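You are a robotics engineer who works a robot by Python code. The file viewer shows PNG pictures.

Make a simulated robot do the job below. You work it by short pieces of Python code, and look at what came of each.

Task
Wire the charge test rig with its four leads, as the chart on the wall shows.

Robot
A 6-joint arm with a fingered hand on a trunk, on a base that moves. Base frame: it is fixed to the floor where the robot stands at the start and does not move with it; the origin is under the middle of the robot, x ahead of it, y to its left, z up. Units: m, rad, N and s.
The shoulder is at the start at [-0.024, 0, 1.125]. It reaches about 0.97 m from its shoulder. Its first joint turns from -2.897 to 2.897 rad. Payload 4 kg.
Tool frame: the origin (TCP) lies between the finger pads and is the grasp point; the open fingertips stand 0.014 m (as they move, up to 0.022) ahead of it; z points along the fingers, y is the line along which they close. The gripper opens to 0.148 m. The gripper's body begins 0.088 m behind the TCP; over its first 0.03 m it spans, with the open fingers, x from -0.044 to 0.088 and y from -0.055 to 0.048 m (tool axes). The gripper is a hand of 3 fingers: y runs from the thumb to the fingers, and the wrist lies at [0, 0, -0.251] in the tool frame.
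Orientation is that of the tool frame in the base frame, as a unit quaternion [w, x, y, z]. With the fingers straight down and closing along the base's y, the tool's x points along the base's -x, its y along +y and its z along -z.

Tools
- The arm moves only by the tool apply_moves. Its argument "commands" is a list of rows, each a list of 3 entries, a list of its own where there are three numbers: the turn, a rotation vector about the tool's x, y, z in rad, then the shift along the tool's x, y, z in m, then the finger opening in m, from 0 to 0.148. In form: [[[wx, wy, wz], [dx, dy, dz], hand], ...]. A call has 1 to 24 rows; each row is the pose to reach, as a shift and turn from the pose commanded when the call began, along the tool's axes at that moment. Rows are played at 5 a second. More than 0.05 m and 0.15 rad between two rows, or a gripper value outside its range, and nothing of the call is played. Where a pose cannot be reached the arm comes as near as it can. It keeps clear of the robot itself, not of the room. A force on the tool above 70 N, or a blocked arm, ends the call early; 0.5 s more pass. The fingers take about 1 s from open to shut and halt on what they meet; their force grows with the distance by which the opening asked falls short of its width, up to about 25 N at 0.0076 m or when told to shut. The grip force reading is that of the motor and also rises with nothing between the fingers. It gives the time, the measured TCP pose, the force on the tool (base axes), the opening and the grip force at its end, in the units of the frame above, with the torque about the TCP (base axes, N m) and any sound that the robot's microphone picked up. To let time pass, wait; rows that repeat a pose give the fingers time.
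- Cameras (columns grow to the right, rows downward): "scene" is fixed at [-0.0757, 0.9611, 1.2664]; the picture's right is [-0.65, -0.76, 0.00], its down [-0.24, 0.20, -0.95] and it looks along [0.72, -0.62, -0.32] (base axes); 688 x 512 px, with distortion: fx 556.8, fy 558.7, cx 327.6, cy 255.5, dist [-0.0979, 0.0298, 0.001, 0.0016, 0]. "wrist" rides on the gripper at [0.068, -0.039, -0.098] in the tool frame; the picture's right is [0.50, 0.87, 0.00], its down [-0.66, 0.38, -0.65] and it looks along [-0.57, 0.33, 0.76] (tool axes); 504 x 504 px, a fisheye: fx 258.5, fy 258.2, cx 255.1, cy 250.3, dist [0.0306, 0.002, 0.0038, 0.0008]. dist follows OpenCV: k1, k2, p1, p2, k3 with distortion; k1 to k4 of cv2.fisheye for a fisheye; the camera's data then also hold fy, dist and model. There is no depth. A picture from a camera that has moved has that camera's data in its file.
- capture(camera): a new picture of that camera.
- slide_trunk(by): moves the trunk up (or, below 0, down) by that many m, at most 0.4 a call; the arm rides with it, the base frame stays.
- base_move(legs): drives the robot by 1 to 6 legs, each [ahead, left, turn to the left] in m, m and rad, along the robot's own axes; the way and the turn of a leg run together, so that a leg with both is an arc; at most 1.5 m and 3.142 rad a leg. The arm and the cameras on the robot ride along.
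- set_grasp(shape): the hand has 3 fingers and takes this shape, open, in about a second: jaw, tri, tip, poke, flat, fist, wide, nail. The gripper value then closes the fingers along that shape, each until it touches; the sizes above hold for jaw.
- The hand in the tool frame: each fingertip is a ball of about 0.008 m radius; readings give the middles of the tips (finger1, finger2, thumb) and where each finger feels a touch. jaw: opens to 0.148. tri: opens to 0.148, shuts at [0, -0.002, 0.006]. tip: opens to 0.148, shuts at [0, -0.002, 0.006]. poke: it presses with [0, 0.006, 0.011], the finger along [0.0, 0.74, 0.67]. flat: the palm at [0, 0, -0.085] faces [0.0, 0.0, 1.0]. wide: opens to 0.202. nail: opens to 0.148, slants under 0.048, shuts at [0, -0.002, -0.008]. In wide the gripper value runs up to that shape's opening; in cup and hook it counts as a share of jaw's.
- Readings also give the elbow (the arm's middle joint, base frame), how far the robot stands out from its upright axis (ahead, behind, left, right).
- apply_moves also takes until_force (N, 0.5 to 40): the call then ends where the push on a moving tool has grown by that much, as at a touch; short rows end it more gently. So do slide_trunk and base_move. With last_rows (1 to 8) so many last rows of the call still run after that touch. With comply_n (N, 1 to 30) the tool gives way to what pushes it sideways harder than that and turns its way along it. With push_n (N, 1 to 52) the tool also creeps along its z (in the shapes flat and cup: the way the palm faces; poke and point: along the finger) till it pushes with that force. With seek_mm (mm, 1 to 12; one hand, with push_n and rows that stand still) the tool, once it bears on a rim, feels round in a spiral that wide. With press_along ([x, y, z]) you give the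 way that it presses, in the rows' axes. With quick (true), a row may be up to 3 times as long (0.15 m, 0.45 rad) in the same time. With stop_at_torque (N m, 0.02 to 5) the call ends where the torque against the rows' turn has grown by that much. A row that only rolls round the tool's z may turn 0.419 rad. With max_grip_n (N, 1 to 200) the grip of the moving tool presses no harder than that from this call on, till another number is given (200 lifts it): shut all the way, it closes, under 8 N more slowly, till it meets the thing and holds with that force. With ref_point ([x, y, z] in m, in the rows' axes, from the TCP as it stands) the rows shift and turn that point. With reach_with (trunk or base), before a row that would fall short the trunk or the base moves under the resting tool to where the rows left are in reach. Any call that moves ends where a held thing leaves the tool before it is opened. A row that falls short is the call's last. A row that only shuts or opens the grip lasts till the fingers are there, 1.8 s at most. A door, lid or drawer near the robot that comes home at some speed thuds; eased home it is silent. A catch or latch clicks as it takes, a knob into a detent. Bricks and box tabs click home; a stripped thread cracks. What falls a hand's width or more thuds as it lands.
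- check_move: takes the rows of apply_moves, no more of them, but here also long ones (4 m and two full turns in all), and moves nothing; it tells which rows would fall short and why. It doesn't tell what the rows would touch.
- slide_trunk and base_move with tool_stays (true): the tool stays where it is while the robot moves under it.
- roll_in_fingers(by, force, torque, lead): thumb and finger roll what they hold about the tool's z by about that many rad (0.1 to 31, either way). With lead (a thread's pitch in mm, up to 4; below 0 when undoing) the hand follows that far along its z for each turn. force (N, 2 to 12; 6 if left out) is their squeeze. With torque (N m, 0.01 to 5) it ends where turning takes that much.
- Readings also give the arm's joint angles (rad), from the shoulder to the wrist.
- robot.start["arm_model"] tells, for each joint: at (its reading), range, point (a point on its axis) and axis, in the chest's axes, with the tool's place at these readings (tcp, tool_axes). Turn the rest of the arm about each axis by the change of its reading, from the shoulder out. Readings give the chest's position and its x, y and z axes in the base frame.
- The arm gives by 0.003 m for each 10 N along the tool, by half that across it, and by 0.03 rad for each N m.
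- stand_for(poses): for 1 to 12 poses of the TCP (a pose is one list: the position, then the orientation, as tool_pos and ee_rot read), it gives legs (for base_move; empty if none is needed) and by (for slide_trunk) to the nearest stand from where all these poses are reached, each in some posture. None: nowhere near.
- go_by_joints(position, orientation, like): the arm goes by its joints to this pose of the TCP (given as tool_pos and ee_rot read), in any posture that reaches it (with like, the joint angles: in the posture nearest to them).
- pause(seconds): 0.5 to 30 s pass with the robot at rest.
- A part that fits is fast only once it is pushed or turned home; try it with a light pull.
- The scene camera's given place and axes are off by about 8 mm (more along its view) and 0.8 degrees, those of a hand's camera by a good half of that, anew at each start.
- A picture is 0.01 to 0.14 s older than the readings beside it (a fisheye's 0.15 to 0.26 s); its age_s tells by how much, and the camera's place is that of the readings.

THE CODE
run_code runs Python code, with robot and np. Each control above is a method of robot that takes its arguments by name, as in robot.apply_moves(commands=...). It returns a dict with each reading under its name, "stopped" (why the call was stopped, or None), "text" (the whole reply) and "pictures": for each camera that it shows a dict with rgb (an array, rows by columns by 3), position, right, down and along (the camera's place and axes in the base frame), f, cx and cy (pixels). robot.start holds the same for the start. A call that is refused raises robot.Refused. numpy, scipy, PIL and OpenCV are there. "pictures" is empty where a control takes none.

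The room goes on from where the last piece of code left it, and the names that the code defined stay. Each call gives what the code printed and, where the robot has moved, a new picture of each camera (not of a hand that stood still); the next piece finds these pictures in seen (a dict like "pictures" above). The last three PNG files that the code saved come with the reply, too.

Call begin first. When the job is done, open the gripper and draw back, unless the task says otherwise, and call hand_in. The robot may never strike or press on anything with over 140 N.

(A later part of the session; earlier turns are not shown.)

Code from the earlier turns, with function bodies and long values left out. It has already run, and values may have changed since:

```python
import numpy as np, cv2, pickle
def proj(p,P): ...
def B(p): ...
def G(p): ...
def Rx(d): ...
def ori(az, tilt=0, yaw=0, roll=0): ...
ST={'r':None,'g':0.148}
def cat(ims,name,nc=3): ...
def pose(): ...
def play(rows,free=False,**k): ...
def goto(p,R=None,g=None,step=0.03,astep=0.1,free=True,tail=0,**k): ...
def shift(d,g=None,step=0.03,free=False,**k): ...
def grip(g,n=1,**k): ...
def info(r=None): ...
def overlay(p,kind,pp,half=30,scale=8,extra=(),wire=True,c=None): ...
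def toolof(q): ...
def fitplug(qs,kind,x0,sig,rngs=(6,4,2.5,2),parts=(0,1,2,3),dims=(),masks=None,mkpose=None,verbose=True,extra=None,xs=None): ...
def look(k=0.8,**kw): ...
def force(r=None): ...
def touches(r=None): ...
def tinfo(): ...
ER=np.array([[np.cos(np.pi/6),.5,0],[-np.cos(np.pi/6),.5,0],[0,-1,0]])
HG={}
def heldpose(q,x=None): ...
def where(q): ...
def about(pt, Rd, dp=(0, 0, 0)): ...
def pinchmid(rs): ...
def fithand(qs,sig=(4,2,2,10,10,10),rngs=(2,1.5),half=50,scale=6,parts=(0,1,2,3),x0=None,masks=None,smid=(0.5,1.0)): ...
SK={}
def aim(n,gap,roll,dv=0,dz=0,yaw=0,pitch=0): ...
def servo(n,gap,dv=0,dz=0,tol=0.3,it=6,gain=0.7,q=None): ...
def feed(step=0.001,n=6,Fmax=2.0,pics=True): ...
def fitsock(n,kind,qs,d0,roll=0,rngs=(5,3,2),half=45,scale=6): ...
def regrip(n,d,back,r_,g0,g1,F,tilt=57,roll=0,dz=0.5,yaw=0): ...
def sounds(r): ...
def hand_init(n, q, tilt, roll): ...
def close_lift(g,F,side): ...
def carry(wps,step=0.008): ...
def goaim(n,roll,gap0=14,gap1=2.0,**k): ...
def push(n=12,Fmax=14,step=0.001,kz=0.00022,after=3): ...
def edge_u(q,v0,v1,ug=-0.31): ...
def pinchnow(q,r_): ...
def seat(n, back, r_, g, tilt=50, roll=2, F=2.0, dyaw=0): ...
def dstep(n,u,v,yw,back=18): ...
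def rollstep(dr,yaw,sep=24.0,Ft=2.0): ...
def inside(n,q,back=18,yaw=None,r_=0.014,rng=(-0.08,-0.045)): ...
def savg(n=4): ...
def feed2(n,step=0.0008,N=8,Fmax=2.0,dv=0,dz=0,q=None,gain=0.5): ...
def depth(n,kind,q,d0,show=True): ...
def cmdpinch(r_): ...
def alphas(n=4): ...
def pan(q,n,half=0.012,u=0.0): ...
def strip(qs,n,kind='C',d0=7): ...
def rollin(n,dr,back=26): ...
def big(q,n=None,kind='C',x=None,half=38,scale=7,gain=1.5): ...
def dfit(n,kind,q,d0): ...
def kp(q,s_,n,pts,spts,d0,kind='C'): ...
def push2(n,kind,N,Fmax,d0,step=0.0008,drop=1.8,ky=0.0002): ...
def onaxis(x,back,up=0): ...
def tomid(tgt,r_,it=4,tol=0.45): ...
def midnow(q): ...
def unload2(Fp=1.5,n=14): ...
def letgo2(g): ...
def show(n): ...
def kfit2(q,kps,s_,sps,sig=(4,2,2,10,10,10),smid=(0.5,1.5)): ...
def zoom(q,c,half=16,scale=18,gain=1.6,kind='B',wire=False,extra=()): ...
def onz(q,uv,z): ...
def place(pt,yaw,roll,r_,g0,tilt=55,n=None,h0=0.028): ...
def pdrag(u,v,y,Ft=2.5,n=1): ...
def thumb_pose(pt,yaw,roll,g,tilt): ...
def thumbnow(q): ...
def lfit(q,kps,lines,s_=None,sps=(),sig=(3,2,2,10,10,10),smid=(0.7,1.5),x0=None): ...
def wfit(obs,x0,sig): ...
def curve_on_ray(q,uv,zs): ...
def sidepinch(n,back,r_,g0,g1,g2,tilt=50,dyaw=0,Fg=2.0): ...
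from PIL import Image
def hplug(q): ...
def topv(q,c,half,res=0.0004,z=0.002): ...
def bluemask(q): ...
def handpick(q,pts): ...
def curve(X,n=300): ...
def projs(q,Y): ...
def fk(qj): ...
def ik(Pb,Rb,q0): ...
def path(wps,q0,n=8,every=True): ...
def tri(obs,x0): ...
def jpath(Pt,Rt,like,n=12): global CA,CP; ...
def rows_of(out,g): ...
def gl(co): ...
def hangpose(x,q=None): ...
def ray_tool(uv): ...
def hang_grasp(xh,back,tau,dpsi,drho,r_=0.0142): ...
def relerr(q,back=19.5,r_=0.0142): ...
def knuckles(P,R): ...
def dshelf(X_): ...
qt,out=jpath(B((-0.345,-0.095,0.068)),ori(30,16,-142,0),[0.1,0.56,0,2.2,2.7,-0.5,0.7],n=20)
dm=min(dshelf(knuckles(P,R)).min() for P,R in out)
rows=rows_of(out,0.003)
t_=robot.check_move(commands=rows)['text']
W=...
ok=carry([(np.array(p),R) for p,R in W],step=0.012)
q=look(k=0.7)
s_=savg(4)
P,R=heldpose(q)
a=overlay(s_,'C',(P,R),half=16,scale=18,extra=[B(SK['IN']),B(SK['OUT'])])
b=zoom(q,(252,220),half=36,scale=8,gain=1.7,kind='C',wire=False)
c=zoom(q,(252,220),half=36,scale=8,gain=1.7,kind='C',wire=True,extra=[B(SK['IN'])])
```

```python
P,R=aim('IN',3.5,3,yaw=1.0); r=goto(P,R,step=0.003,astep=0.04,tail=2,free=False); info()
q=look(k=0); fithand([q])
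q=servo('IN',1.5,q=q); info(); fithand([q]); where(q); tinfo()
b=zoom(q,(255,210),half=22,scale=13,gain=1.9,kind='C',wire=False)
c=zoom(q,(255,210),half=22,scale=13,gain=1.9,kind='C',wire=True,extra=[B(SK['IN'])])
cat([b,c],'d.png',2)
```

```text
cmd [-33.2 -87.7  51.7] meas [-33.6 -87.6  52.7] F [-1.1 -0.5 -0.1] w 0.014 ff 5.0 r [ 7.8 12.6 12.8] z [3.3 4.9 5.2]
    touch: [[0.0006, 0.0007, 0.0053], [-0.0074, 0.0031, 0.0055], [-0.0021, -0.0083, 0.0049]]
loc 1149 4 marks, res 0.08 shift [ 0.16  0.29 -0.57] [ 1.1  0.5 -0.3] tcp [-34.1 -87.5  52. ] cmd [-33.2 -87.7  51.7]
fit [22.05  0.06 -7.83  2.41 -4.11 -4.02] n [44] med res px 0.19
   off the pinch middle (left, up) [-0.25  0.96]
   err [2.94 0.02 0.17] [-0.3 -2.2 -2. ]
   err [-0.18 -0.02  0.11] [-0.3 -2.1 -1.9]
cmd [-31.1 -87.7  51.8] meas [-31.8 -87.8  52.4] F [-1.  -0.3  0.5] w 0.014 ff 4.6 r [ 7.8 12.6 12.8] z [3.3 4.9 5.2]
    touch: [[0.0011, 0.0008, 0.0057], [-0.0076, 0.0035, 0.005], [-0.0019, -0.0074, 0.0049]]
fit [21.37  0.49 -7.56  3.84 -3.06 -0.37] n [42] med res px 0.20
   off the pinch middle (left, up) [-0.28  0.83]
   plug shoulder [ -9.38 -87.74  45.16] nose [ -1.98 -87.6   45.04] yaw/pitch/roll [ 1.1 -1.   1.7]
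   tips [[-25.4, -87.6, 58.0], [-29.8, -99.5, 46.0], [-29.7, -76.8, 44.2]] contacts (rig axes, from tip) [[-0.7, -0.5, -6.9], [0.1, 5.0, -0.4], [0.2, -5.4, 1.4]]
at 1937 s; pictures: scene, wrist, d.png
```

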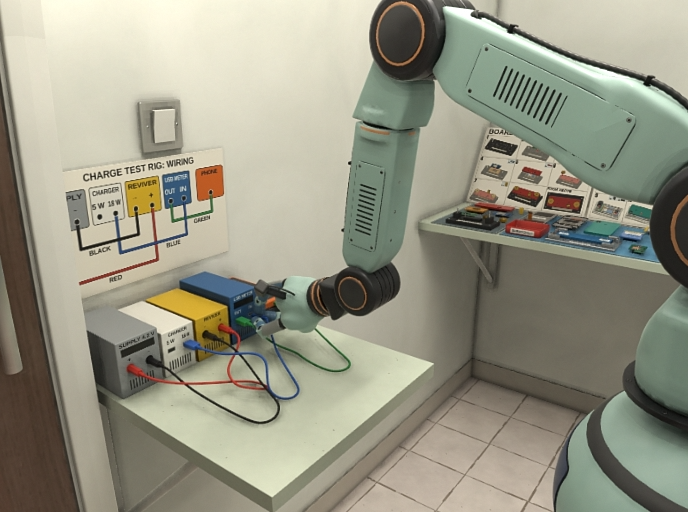

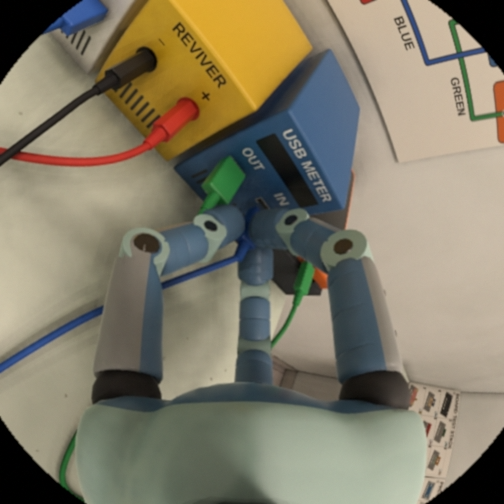

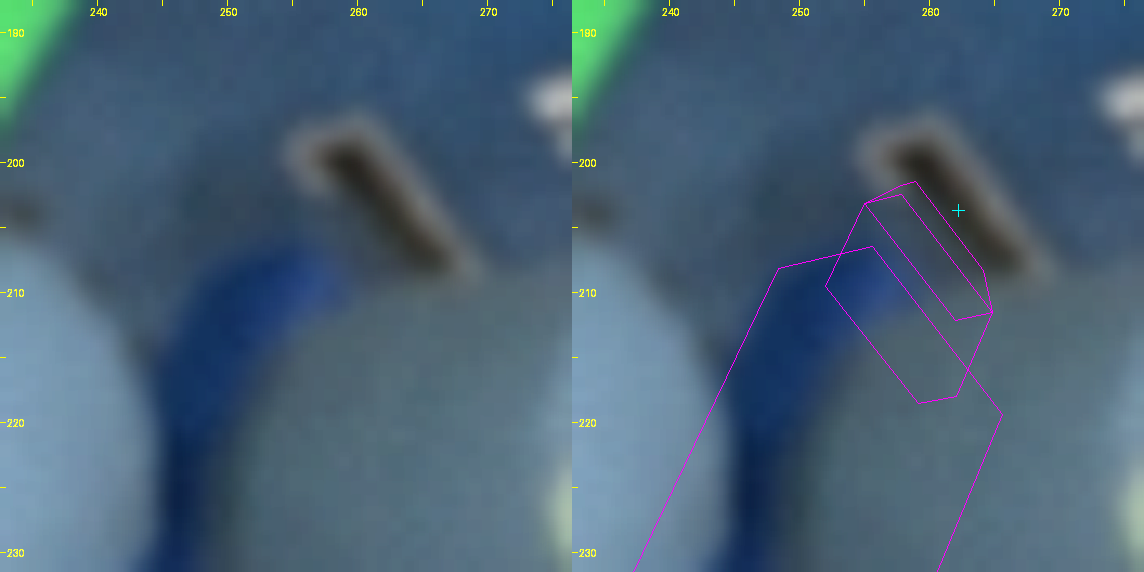

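```python
r=shift((0.0005,-0.0004,-0.0002),tail=2)
out=feed(step=0.0008,n=5,Fmax=2.6)
q=out[-1]; x=fithand([q]); where(q); tinfo()
cat([zoom(o,(255,210),half=22,scale=11,gain=1.9,kind='C',wire=False) for o in out[-3:]],'c.png',3)
```

```text
nose [ -1.7 -88.5  44.2] F [-0.8  0.2  0.4] ff 4.7 r [ 7.8 12.4 12.8] [1, 1, 1] []
nose [ -0.2 -88.   44.4] F [-1.9 -0.1  0.1] ff 4.8 r [ 7.8 12.4 12.8] [1, 1, 1] []
nose [ -0.2 -88.   44.5] F [-2.3  0.   0.2] ff 5.0 r [ 7.8 12.4 12.8] [1, 1, 1] []
nose [  0.3 -88.2  44.7] F [-2.5 -0.4  0.5] ff 5.5 r [ 6.2 12.4 12.8] [1, 1, 1] []
nose [  1.1 -88.5  44.7] F [-3.   0.2  0.2] ff 5.4 r [ 6.2 12.4 12.8] [1, 1, 1] []
fit [21.09  1.16 -7.33  5.83 -2.13 -1.06] n [43] med res px 0.22
   off the pinch middle (left, up) [-0.26  0.74]
   plug shoulder [ -6.58 -87.99  45.09] nose [  0.8  -87.58  45.09] yaw/pitch/roll [3.2 0.  0.9]
   tips [[-22.2, -85.6, 55.4], [-25.8, -97.5, 44.8], [-25.7, -74.9, 43.0]] contacts (rig axes, from tip) [[-0.4, -0.8, -4.6], [-0.4, 5.2, -0.9], [-0.3, -5.0, 0.9]]
at 1942 s; pictures: scene, wrist, c.png
```

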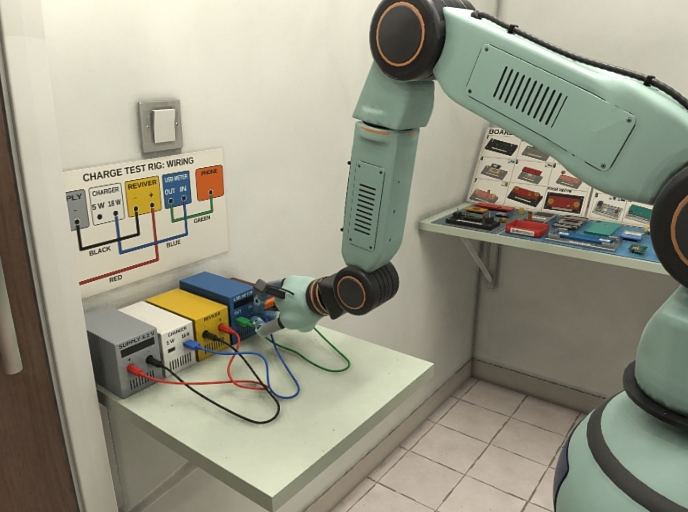

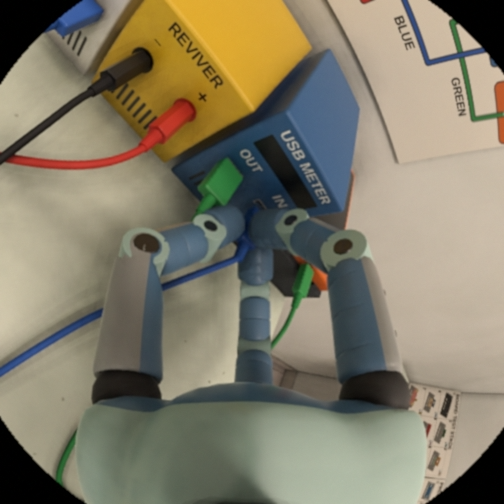

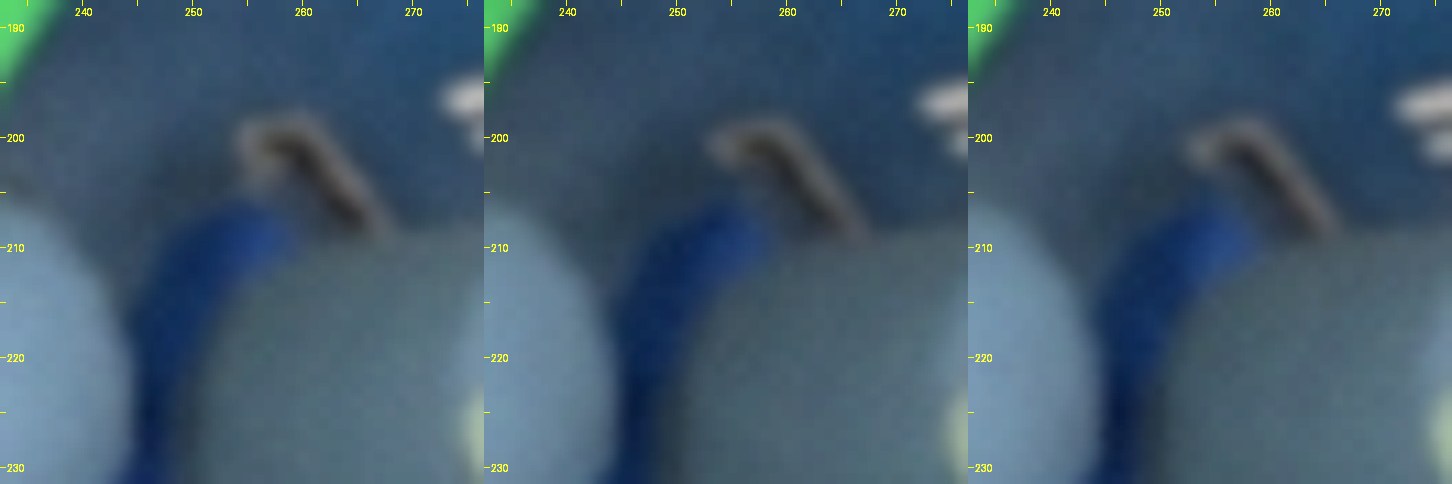

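```python
r=grip(0.0,4,max_grip_n=10); info(); tinfo()
q1=look(k=0,verbose=False,thr=0.8); x=dfit('IN','C',q1,6.3)
q,x=push2('IN','C',6,7.0,5,step=0.0008); tinfo()
cat([zoom(o,(252,222),half=34,scale=9,gain=1.9,kind='C',wire=False) for o in (q1,q)],'c.png',2)
```

```text
cmd [-26.6 -88.1  51.6] meas [-27.6 -85.8  51.4] F [-2.4  0.2  0.4] w 0.0128 ff 9.3 r [ 4.6 12.6 12.8] z [2.1 4.9 5.2]
    touch: [[-0.0003, 0.0028, 0.006], [-0.0071, 0.0027, 0.0052], [-0.0013, -0.0087, 0.0051]]
   tips [[-23.7, -86.1, 54.6], [-25.6, -97.5, 45.0], [-25.5, -74.8, 43.2]] contacts (rig axes, from tip) [[1.9, -2.5, -4.9], [0.3, 5.9, -0.4], [0.4, -3.9, 1.3]]
fit [ -7.07 -88.21  44.79   2.02  -1.39   0.07] n [29] med res px 0.25
tcp [-27.8 -87.8  52.5] F [-3.3 -0.8  0.6] ff 10.1 r [ 4.6 12.4 12.8] [1, 1, 1] []
tcp [-27.4 -87.5  52.1] F [-4.  -0.6  1.1] ff 10.3 r [ 4.6 12.4 12.8] [1, 1, 1] []
tcp [-26.9 -87.8  51.8] F [-5.5 -0.1  2. ] ff 9.9 r [ 4.6 12.4 12.8] [1, 1, 1] []
tcp [-26.4 -87.7  51.6] F [-6.9 -0.4  1.5] ff 10.2 r [ 4.6 12.4 12.8] [1, 1, 1] []
tcp [-26.4 -87.7  51.6] F [-7.1 -0.3  1.6] ff 9.8 r [ 4.6 12.4 12.8] [1, 1, 1] []
fit [ -5.6  -88.05  44.75   1.01   0.33  -0.4 ] n [32] med res px 0.21
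   tips [[-21.2, -87.9, 53.9], [-23.1, -99.3, 44.3], [-23.0, -76.7, 42.5]] contacts (rig axes, from tip) [[3.9, -1.7, -4.7], [-0.2, 6.6, -0.5], [0.6, -4.2, 0.9]]
at 1948 s; pictures: scene, wrist, c.png
```

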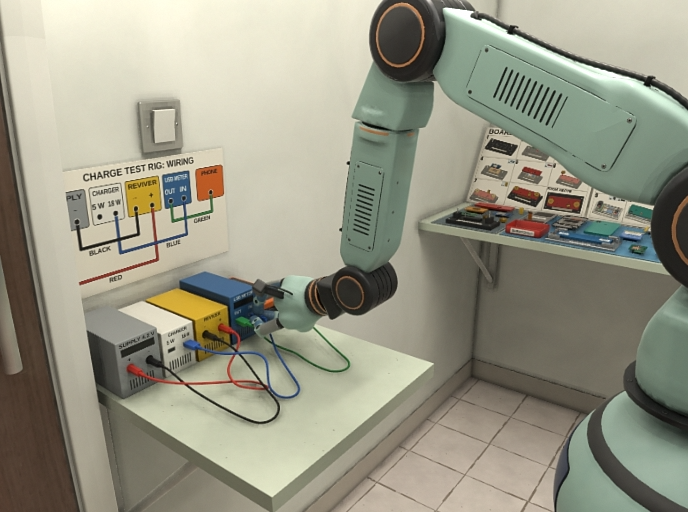

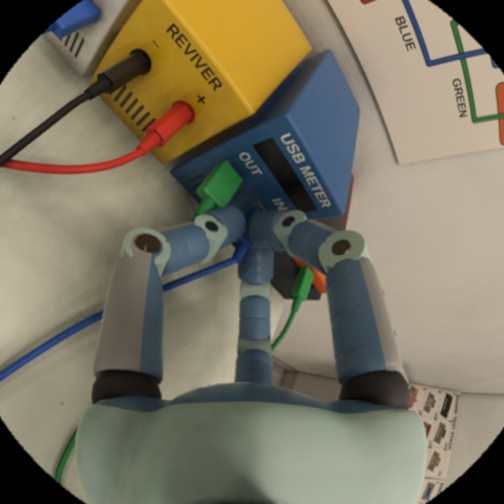

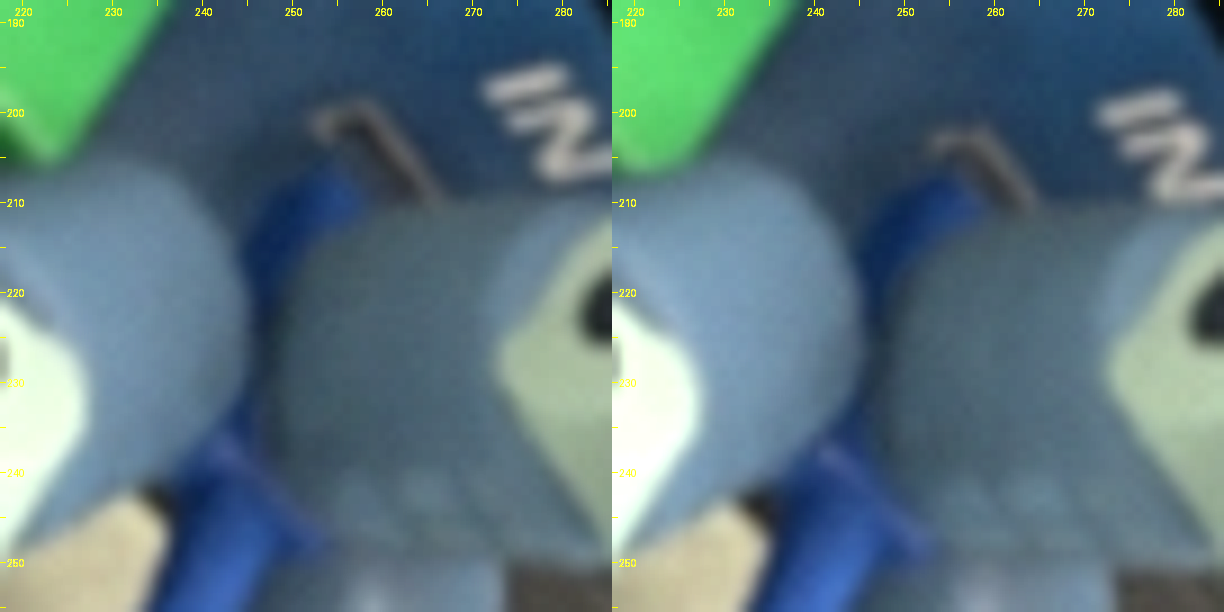

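```python
r=shift((0,0,0.0004),tail=2)
r=grip(0.0,4,max_grip_n=16); info(); tinfo()
q1=look(k=0,verbose=False,thr=0.8)
q,x=push2('IN','C',10,14.0,2.5,step=0.0008); tinfo()
cat([zoom(o,(252,222),half=34,scale=9,gain=1.9,kind='C',wire=False) for o in (q1,q)],'c.png',2)
```

```text
cmd [-22.6 -88.1  52. ] meas [-25.7 -86.2  52.7] F [-6.6 -0.2  1.3] w 0.0126 ff 16.3 r [ 5.3 11.8 12.6] z [1.8 4.4 4.9]
    touch: [[0.0001, 0.0036, 0.0081], [-0.007, 0.0042, 0.0037], [-0.0009, -0.008, 0.0051]]
   tips [[-21.8, -86.8, 56.6], [-24.0, -97.1, 46.8], [-23.5, -75.0, 45.4]] contacts (rig axes, from tip) [[4.1, -2.7, -5.9], [-0.4, 4.0, 0.5], [0.6, -4.6, 0.9]]
tcp [-25.6 -87.4  53.1] F [-6.5 -0.1  1.7] ff 16.2 r [ 4.6 11.6 12.6] [1, 1, 1] []
tcp [-24.7 -87.5  53.2] F [-7.4 -0.2  2. ] ff 16.0 r [ 4.9 11.6 12.6] [1, 1, 1] []
tcp [-24.2 -87.3  53.3] F [-10.   -0.8   2.4] ff 15.6 r [ 4.9 11.6 12.6] [1, 1, 1] []
tcp [-24.2 -87.2  53.3] F [-9.5 -0.7  2.5] ff 16.0 r [ 4.9 11.6 12.6] [1, 1, 1] []
tcp [-24.1 -87.5  53.4] F [-9.2  0.2  2.3] ff 15.9 r [ 4.9 11.6 12.6] [1, 1, 1] []
tcp [-23.2 -88.   53.5] F [-9.9  0.4  2.5] ff 15.5 r [ 3.9 11.6 12.6] [1, 1, 1] []
tcp [-22.4 -88.3  53.8] F [-11.5   0.5   3. ] ff 16.0 r [ 3.9 11.6 12.6] [1, 1, 1] []
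tcp [-22.2 -87.9  53.4] F [-12.9  -1.    4. ] ff 16.3 r [ 4.  12.6 12.1] [1, 1, 1] []
tcp [-20.9 -88.4  53.2] F [-12.3  -1.7   3.8] ff 16.0 r [ 4.  11.7 12.1] [1, 1, 1] []
tcp [-20.9 -88.4  53.2] F [-11.8  -1.2   3.7] ff 15.8 r [ 4.  11.7 12.1] [1, 1, 1] []
fit [ -3.92 -88.03  44.73  -2.19   1.94   0.24] n [19] med res px 0.37
   tips [[-19.1, -88.6, 55.5], [-18.7, -99.5, 47.3], [-19.0, -76.9, 44.9]] contacts (rig axes, from tip) [[4.9, -3.6, -8.2], [0.1, 5.4, 0.5], [-0.6, -2.2, 0.4]]
at 1959 s; pictures: scene, wrist, c.png
```

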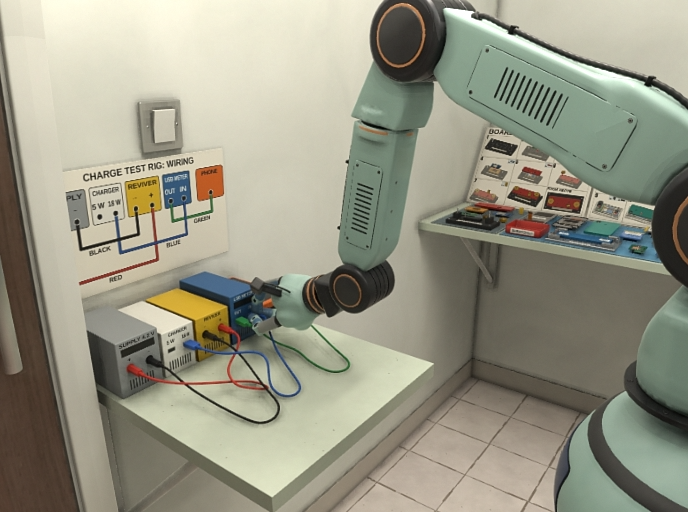

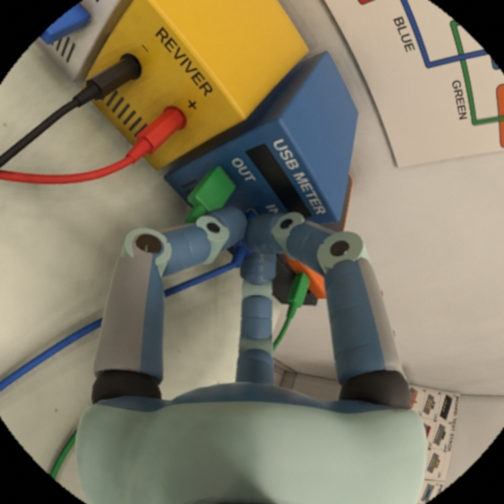

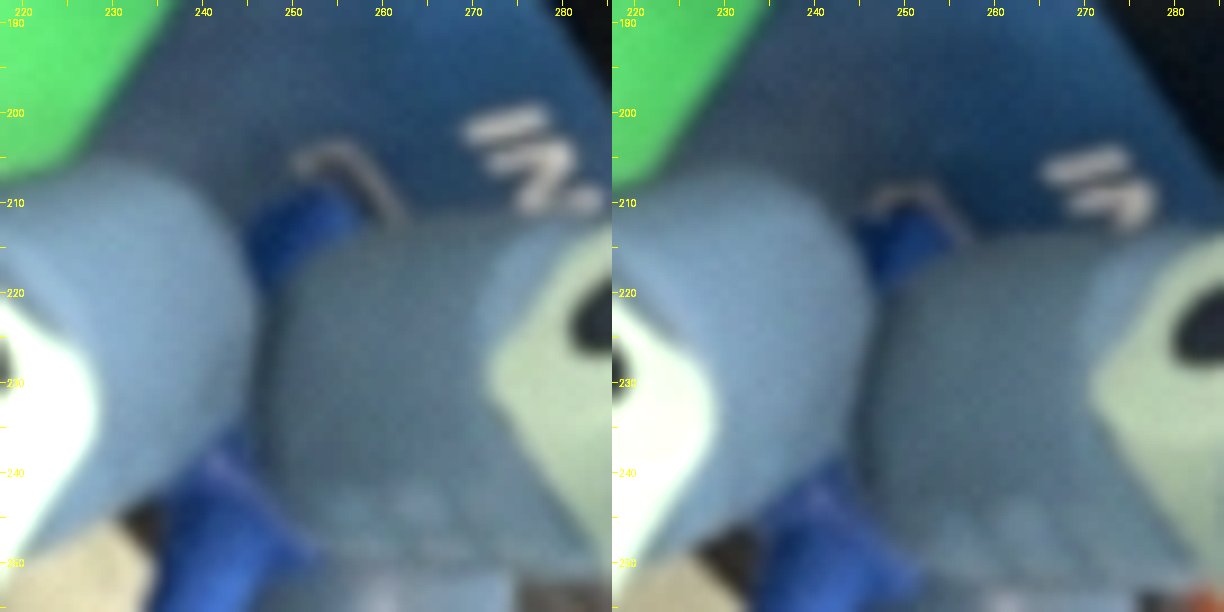

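```python
p,R=pose(); c_=G(p+R@pinchmid([ST['r']]))
P,Rn=about(c_,Rx(4),(0,0,0)); r=goto(P,Rn,step=0.002,astep=0.025,tail=3,free=False); info(); tinfo()
r=grip(0.0,4,max_grip_n=22); info(); tinfo()
q1=look(k=0,verbose=False,thr=0.8)
q,x=push2('IN','C',5,16.0,2.5,step=0.0008); tinfo()
cat([zoom(o,(252,222),half=34,scale=9,gain=1.9,kind='C',wire=False) for o in (q1,q)],'c.png',2)
```

```text
cmd [-14.6 -89.1  52. ] meas [-21.  -88.5  53.1] F [-10.9  -1.2   2.3] w 0.0128 ff 15.9 r [ 4.1 12.3 12.1] z [0.1 4.3 4.6]
    touch: [[-0.0019, 0.0036, 0.0073], [-0.0057, 0.0039, 0.0038], [-0.0014, -0.01, 0.0038]]
    heard: snap
   tips [[-19.2, -89.7, 56.6], [-18.7, -100.1, 47.7], [-19.1, -77.4, 46.7]] contacts (rig axes, from tip) [[4.6, -2.7, -7.0], [-0.4, 5.8, 0.5], [-0.9, -2.5, -0.1]]
cmd [-14.6 -89.1  52. ] meas [-15.4 -86.2  53.4] F [-7.9 -0.2  3.4] w 0.0105 ff 0.0 r [2.  8.8 8.3] z [-0.2  1.9  3.4]
   tips [[-15.3, -84.4, 54.3], [-12.9, -94.9, 54.0], [-14.0, -78.7, 48.7]] contacts (rig axes, from tip) [None, None, None]
tcp [-16.7 -87.8  54.9] F [-4.2  1.3  5.7] ff 2.5 r [7.2 2.8 9.2] [0, 0, 0] []
STOPPED stopped in row 3: the held thing left the tool; the commanded pose is now the measured one
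tcp [-16.3 -86.8  54.6] F [-6.7  3.4  4.2] ff 21.5 r [6.3 1.3 6.2] [0, 0, 0] []
fit [ -2.74 -88.04  44.74  -0.56   0.53   0.16] n [18] med res px 0.22
   tips [[-7.8, -78.6, 57.1], [-9.7, -89.3, 54.5], [-12.0, -79.3, 48.2]] contacts (rig axes, from tip) [None, None, None]
at 1964 s; pictures: scene, wrist, c.png
```

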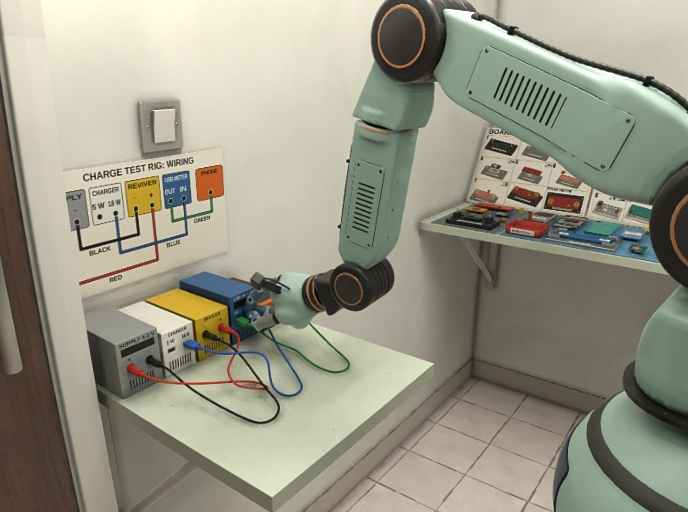

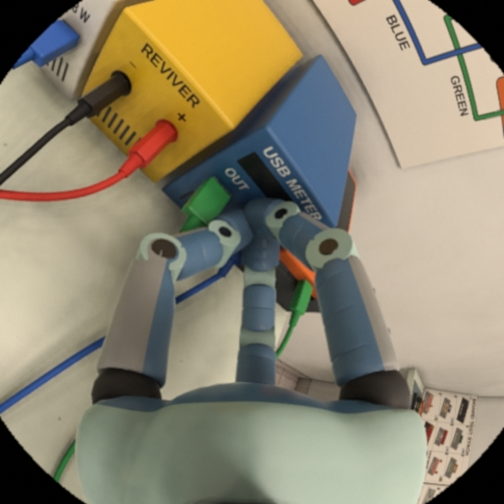

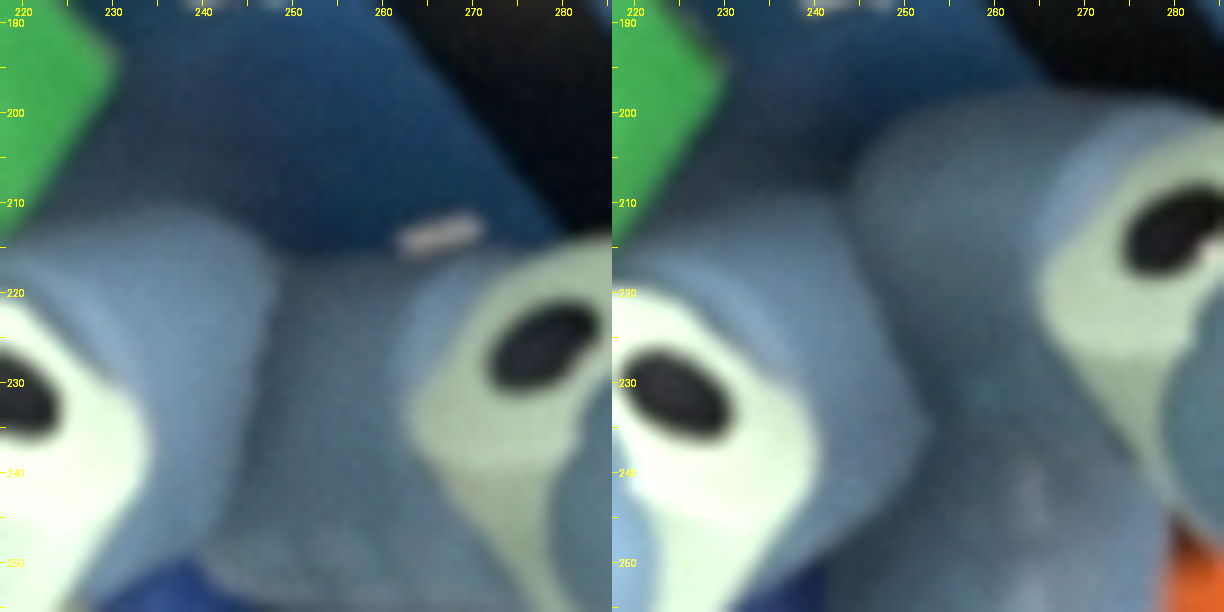

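```python
r=shift((-0.002,0,0.004),step=0.001,tail=2,max_grip_n=4); info()
r=shift((-0.003,0,0.006),step=0.002,tail=2); info()
r=shift((-0.010,-0.002,0.008),step=0.003,tail=1); info()
r=shift((-0.008,-0.002,0.004),g=0.03,step=0.004,tail=4); info()
q=look(); s_=savg(4)
x,ims=fitsock('IN','C',[q],1.0); cat(ims+[zoom(q,proj(q,B(SK['IN'])),half=45,scale=6,gain=1.8,kind='C')],'c.png',2)
```

```text
cmd [-17.7 -84.9  57.1] meas [-17.1 -85.6  57.9] F [-1.6  1.   0.4] w 0.0 ff 4.4 r [9.4 5.4 8. ] z [7.5 6.4 6. ]
cmd [-20.7 -84.9  63.1] meas [-19.2 -85.4  63.5] F [-0.2  0.4  0.5] w 0.0 ff 3.7 r [9.4 5.4 8. ] z [7.5 6.4 6. ]
cmd [-30.7 -86.9  71.1] meas [-29.1 -88.1  71.1] F [-0.5 -0.4  0.1] w 0.0 ff 3.7 r [9.4 5.4 8. ] z [7.5 6.4 6. ]
cmd [-38.7 -88.9  75.1] meas [-38.5 -90.8  76. ] F [0.1 0.1 0.4] w 0.0309 ff 0.1 r [22.8 23.7 22.9] z [6.2 6.1 5.5]
loc 1176 6 marks, res 0.07 shift [-0.21  0.54  0.  ] [-0.7  0.8  0.4] tcp [-38.4 -91.1  75.2] cmd [-38.7 -88.9  75.1]
fit [ -3.23 -88.61  44.98   1.31  -0.21  -0.12] n [38] med res px 0.29
at 1970 s; pictures: scene, wrist, c.png
```

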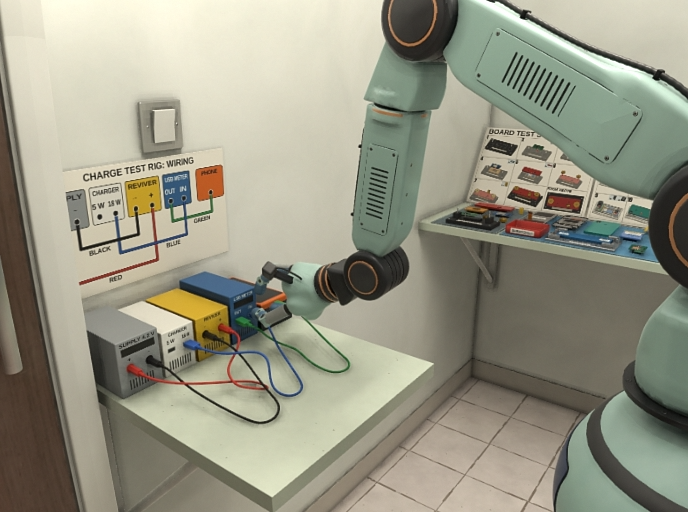

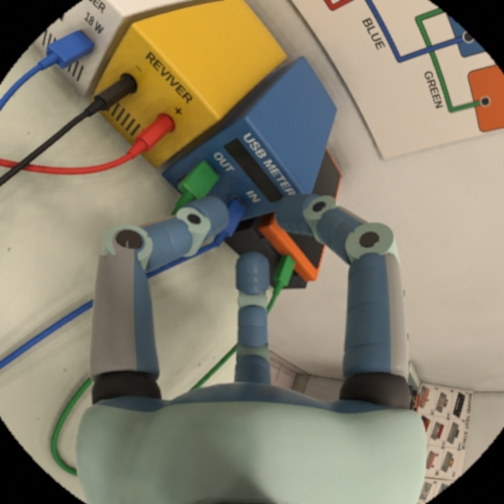

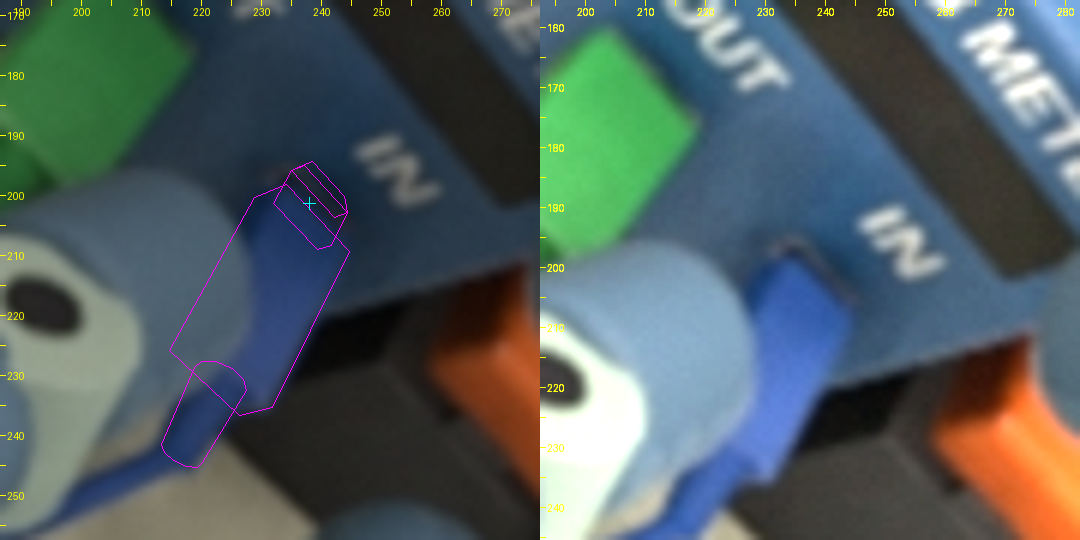

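```python
q1,q2=regrip('IN',3.0,30.5,0.011,0.014,0.004,3.0,tilt=57,roll=5,dz=0.0)
x=dfit('IN','C',q1,3.0)
cat([zoom(o,(252,218),half=40,scale=8,gain=1.8,kind='C',wire=False) for o in (q1,q2)],'c.png',2)
```

```text
loc 1181 1 marks, res 0.00 shift [0. 0. 0.] [0. 0. 0.] tcp [-28.2 -91.7  71.3] cmd [-29.6 -90.5  71. ]
loc 1182 3 marks, res 0.13 shift [-0.01  0.05  0.33] [ 0.8  0.6 -0.8] tcp [-38.2 -89.2  54.2] cmd [-37.4 -89.1  54.3]
   err [ 2.64  0.28 -1.63]
   err [ 0.03 -0.18 -0.84]
   err [ 0.12 -0.13  0.34]
cmd [-35.3 -89.   52.3] meas [-35.6 -87.5  51.3] F [0.1 0.2 0. ] w 0.0122 ff 0.1 r [14.6 14.3 15.6] z [5.6 6.4 6.2]
cmd [-35.3 -89.   52.3] meas [-35.8 -87.6  51.4] F [-0.1  0.  -0.2] w 0.0082 ff 2.7 r [ 8.4  8.5 10.9] z [2.8 4.4 5.5]
   tips [[-28.9, -88.3, 56.9], [-34.7, -94.0, 44.4], [-34.0, -77.4, 44.8]] contacts (rig axes, from tip) [None, None, None]
loc 1185 4 marks, res 0.12 shift [ 0.26 -0.23  0.03] [ 1.1  0.6 -0.5] tcp [-35.9 -88.7  52.2] cmd [-35.3 -89.   52.3]
fit [ -2.71 -88.3   44.8    1.34   1.11  -0.61] n [49] med res px 0.19
at 1976 s; pictures: scene, wrist, c.png
```

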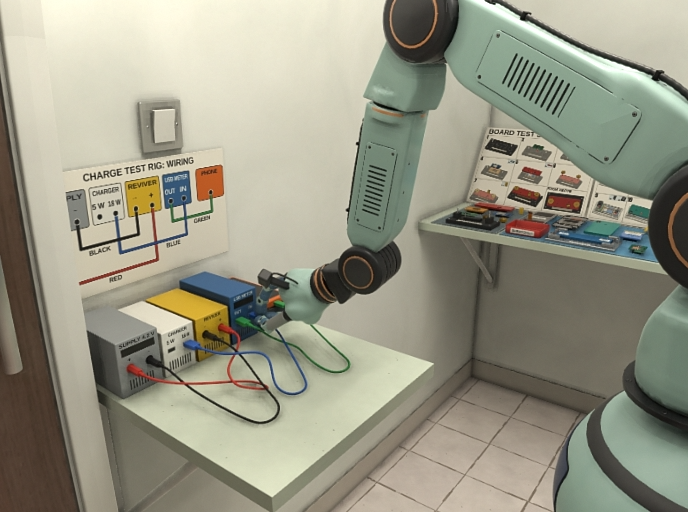

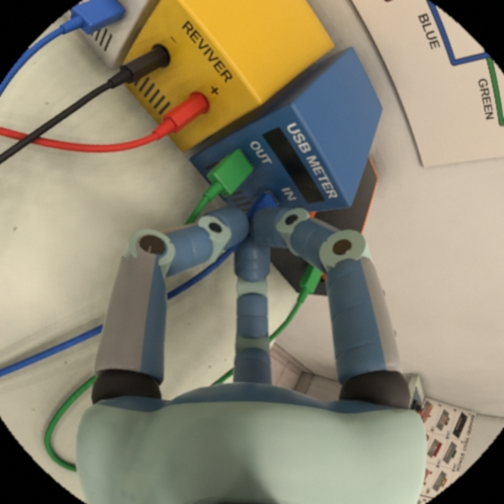

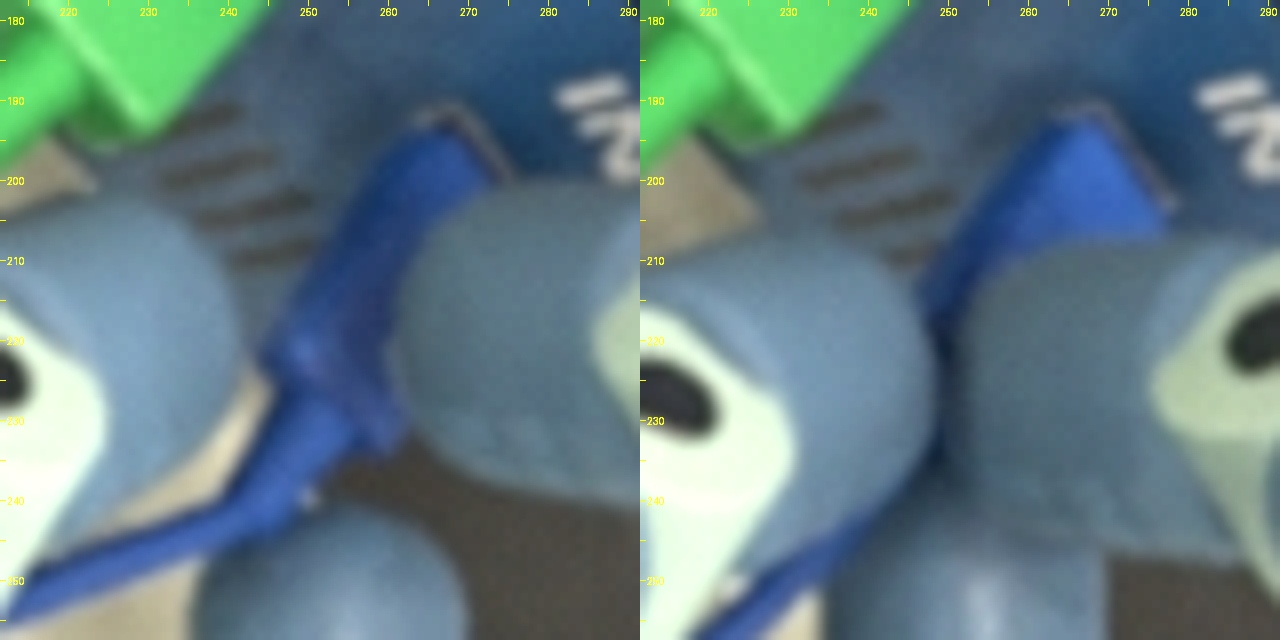

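```python
r=grip(0.003,3,max_grip_n=8); info(); tinfo()
outs=[]
for i in range(16):
    r=shift((0.0008,0,0),tail=3); f=force(); q=look(k=0,verbose=False,thr=0.8); outs.append(q)
    x=fitplug([q],'C',[-2,SK['IN'][1]*1000,SK['IN'][2]*1000,0,0,0],[3,.3,.3,2,2,2],rngs=(3,2,1.5),parts=(0,3),verbose=False)
    print('tcp',(G(toolof(q)[0])*1000).round(1),'F',f.round(1),'ff',r['finger_force'],((np.array(r['fingertips'])*ER).sum(1)*1000).round(1),[int(t is not None) for t in touches()],'depth %.2f'%x[0],sounds(r))
    if -f[0]>11.5 or np.hypot(f[1],f[2])>4 or r['stopped']: break
tinfo()
cat([zoom(o,(255,212),half=32,scale=8,gain=1.8,kind='C',wire=False) for o in (outs[0],outs[len(outs)//2],outs[-1])],'c.png',3)
```

```text
cmd [-35.3 -89.   52.3] meas [-37.1 -88.2  52.7] F [-1.4 -0.2 -0.1] w 0.0056 ff 6.1 r [ 7.8  6.8 10.4] z [4.6 4.1 5.7]
   tips [[-29.0, -88.1, 56.8], [-35.0, -94.1, 47.8], [-34.9, -78.4, 46.4]] contacts (rig axes, from tip) [None, None, None]
tcp [-36.2 -88.8  52.7] F [-5.2 -0.9 -0.3] ff 7.7 [5.9 6.8 9.7] [0, 0, 0] depth -0.07 []
tcp [-36.5 -88.8  52.7] F [-5.9 -1.  -0.2] ff 3.6 [ 5.9  6.8 10.3] [1, 0, 0] depth 0.11 []
tcp [-36.3 -88.7  53. ] F [-8.  -1.4  0.1] ff 4.2 [ 5.9  6.8 10.3] [1, 0, 0] depth 0.07 []
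tcp [-36.3 -89.   52.7] F [-8.5 -1.   0.5] ff 3.4 [ 5.9  6.8 10.3] [1, 0, 0] depth -0.03 []
tcp [-35.8 -89.1  52.2] F [-11.   -1.3   0.8] ff 6.3 [5.9 6.8 9.4] [1, 0, 0] depth -0.02 []
tcp [-35.7 -89.1  52. ] F [-12.6  -1.6   1.4] ff 6.0 [6.7 6.8 9.4] [1, 0, 0] depth -0.32 []
   tips [[-28.6, -87.4, 55.9], [-33.0, -93.7, 47.9], [-35.0, -79.2, 45.8]] contacts (rig axes, from tip) [[3.0, -3.9, -4.6], None, None]
at 1984 s; pictures: scene, wrist, c.png
```

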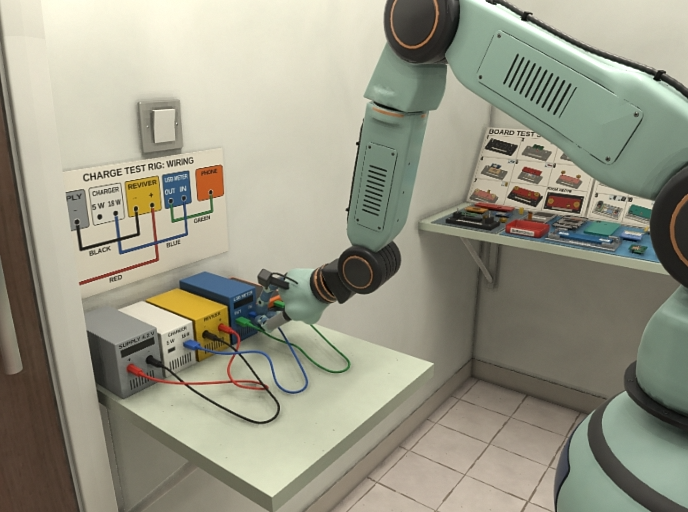

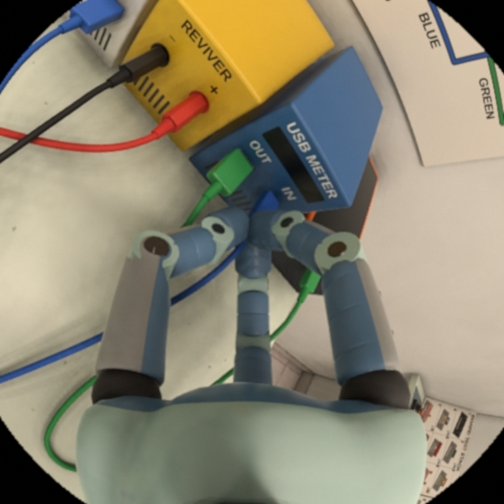

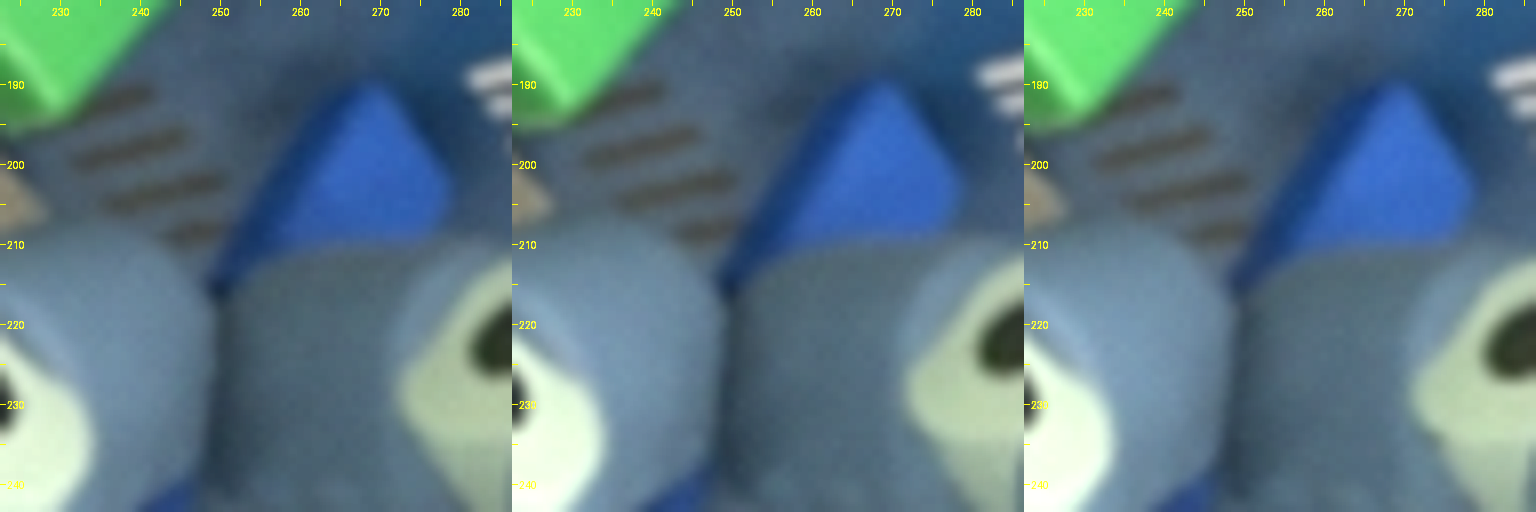

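```python
def depth(q,n='IN',kind='C',d0=1):
    return fitplug([q],kind,[-d0,SK[n][1]*1000,SK[n][2]*1000,0,0,0],[3,.3,.3,2,2,2],rngs=(3,2,1.5),parts=(0,3),verbose=False)[0]
for i in range(12):
    f=force(); st=0.0015 if f[0]<-6 else 0.0007
    r=shift((-st,0,0),step=0.001,tail=3); f=force(); q=look(k=0,verbose=False,thr=0.8)
    print('tcp',(G(toolof(q)[0])*1000).round(1),'F',f.round(1),'ff',r['finger_force'],((np.array(r['fingertips'])*ER).sum(1)*1000).round(1),'depth %.2f'%depth(q),sounds(r))
    if f[0]>1.3 or r['stopped'] or G(toolof(q)[0])[0]<-0.0385: break
Image.fromarray(zoom(q,(255,212),half=32,scale=8,gain=1.8,kind='C')).save('c.png')
```

```text
tcp [-35.9 -89.4  52.2] F [-8.6 -0.7  0. ] ff 5.8 [ 6.6  6.8 10.2] depth 0.03 []
tcp [-36.2 -89.1  51.7] F [-6.1 -1.2  0.5] ff 5.4 [ 6.6  6.8 10.2] depth -0.11 []
tcp [-36.3 -89.3  51.9] F [-4.1 -0.7  0.4] ff 5.4 [ 6.6  6.8 10.2] depth 0.17 []
tcp [-36.5 -89.   52. ] F [-3.2 -0.8  0.3] ff 5.3 [ 6.6  6.8 10.2] depth 0.04 []
tcp [-37.7 -88.7  51.9] F [-0.7 -1.  -0.2] ff 1.5 [ 7.4  6.9 10.2] depth -0.20 []
tcp [-37.8 -88.8  52. ] F [-1.9 -1.  -0.1] ff 0.5 [ 7.4  7.5 10.2] depth -0.13 []
tcp [-38.3 -88.1  52. ] F [ 0.4 -1.1 -0.1] ff 0.6 [ 7.3  8.8 10.2] depth 0.29 []
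tcp [-38.6 -88.7  52.4] F [ 0.6 -0.2  0.1] ff 0.2 [ 7.3  9.1 10.2] depth -0.17 []
at 1992 s; pictures: scene, wrist, c.png
```

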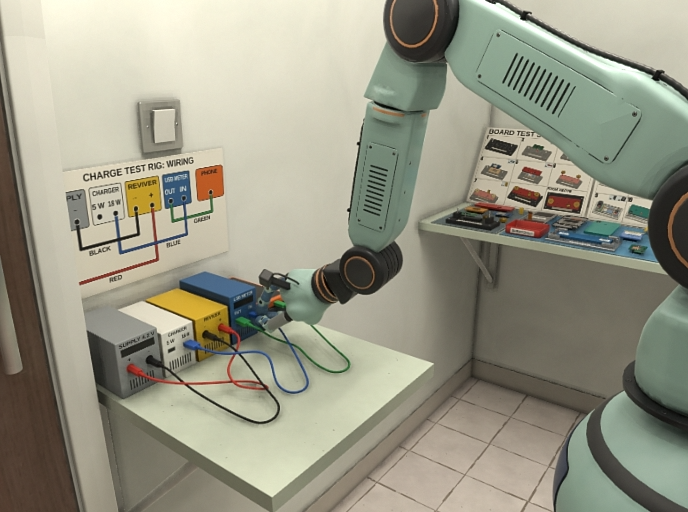

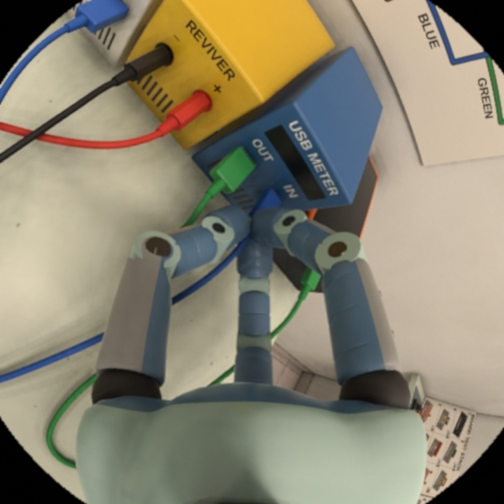

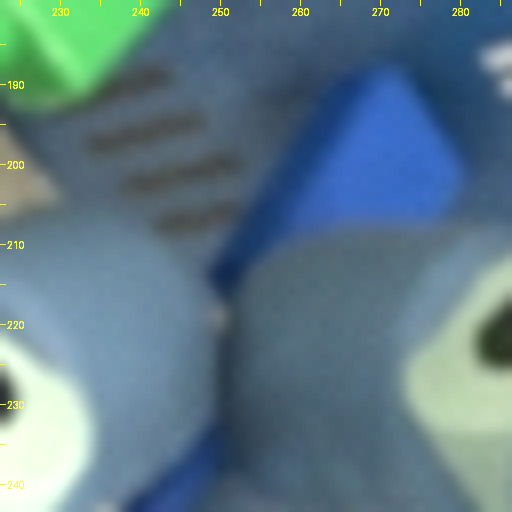

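```python
r=shift((-0.002,0,0),g=0.016,step=0.001,tail=3); info()
r=shift((0,0,0.018),g=0.019,step=0.004,tail=1); info()
q1,q2=regrip('IN',0.0,21.0,0.0135,0.019,0.007,4.0,tilt=57,roll=8,dz=0.0)
print('depth',depth(q1),depth(q2))
cat([zoom(o,(252,222),half=40,scale=8,gain=1.8,kind='C',wire=False) for o in (q1,q2)],'c.png',2)
```

```text
cmd [-40.5 -89.   52.3] meas [-40.6 -87.7  52.9] F [-0.2 -0.3  0.3] w 0.0147 ff 0.1 r [16.3 15.5 15.5] z [6.5 5.7 5.8]
cmd [-40.5 -89.   70.3] meas [-40.3 -86.9  71. ] F [-0.2  0.6 -0.2] w 0.018 ff 0.0 r [18.2 16.7 17.8] z [6.  5.5 5.7]
loc 1200 2 marks, res 0.05 shift [ 0.19 -0.87  0.37] [-0.5 -0.   0.7] tcp [-17.7 -92.2  73.7] cmd [-16.4 -92.1  71.9]
loc 1201 1 marks, res 0.00 shift [0. 0. 0.] [0. 0. 0.] tcp [-24.2 -90.   53.6] cmd [-24.3 -89.7  55.2]
   err [ 1.81  0.53 -0.03]
   err [-0.31 -0.67 -0.81]
   err [-0.42 -0.04  0.34]
cmd [-23.1 -89.8  54.6] meas [-22.6 -87.9  53.3] F [-1.7 -2.8  0.4] w 0.0175 ff 0.0 r [17.8 16.7 17.3] z [6.5 5.5 5.3]
    touch: [-, -, [0.0047, -0.0266, 0.0041]]
cmd [-23.1 -89.8  54.6] meas [-22.1 -87.6  51.7] F [-1.5 -0.6  0.1] w 0.0087 ff 4.1 r [ 7.5 14.2 14.1] z [5.1 5.8 5.8]
    touch: [-, [-0.0092, 0.0027, 0.0068], [-0.0016, -0.0074, 0.0062]]
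   tips [[-13.8, -88.1, 55.2], [-20.6, -99.1, 41.7], [-21.0, -74.1, 44.7]] contacts (rig axes, from tip) [None, [0.6, 5.9, -0.1], [1.3, -6.9, 0.3]]
loc 1204 2 marks, res 0.03 shift [-0.31 -0.53  0.24] [ 0.2 -0.1 -0. ] tcp [-22.2 -89.3  53.2] cmd [-23.1 -89.8  54.6]
depth 0.2781538305293379 -0.16092703546231668
at 2002 s; pictures: scene, wrist, c.png
```

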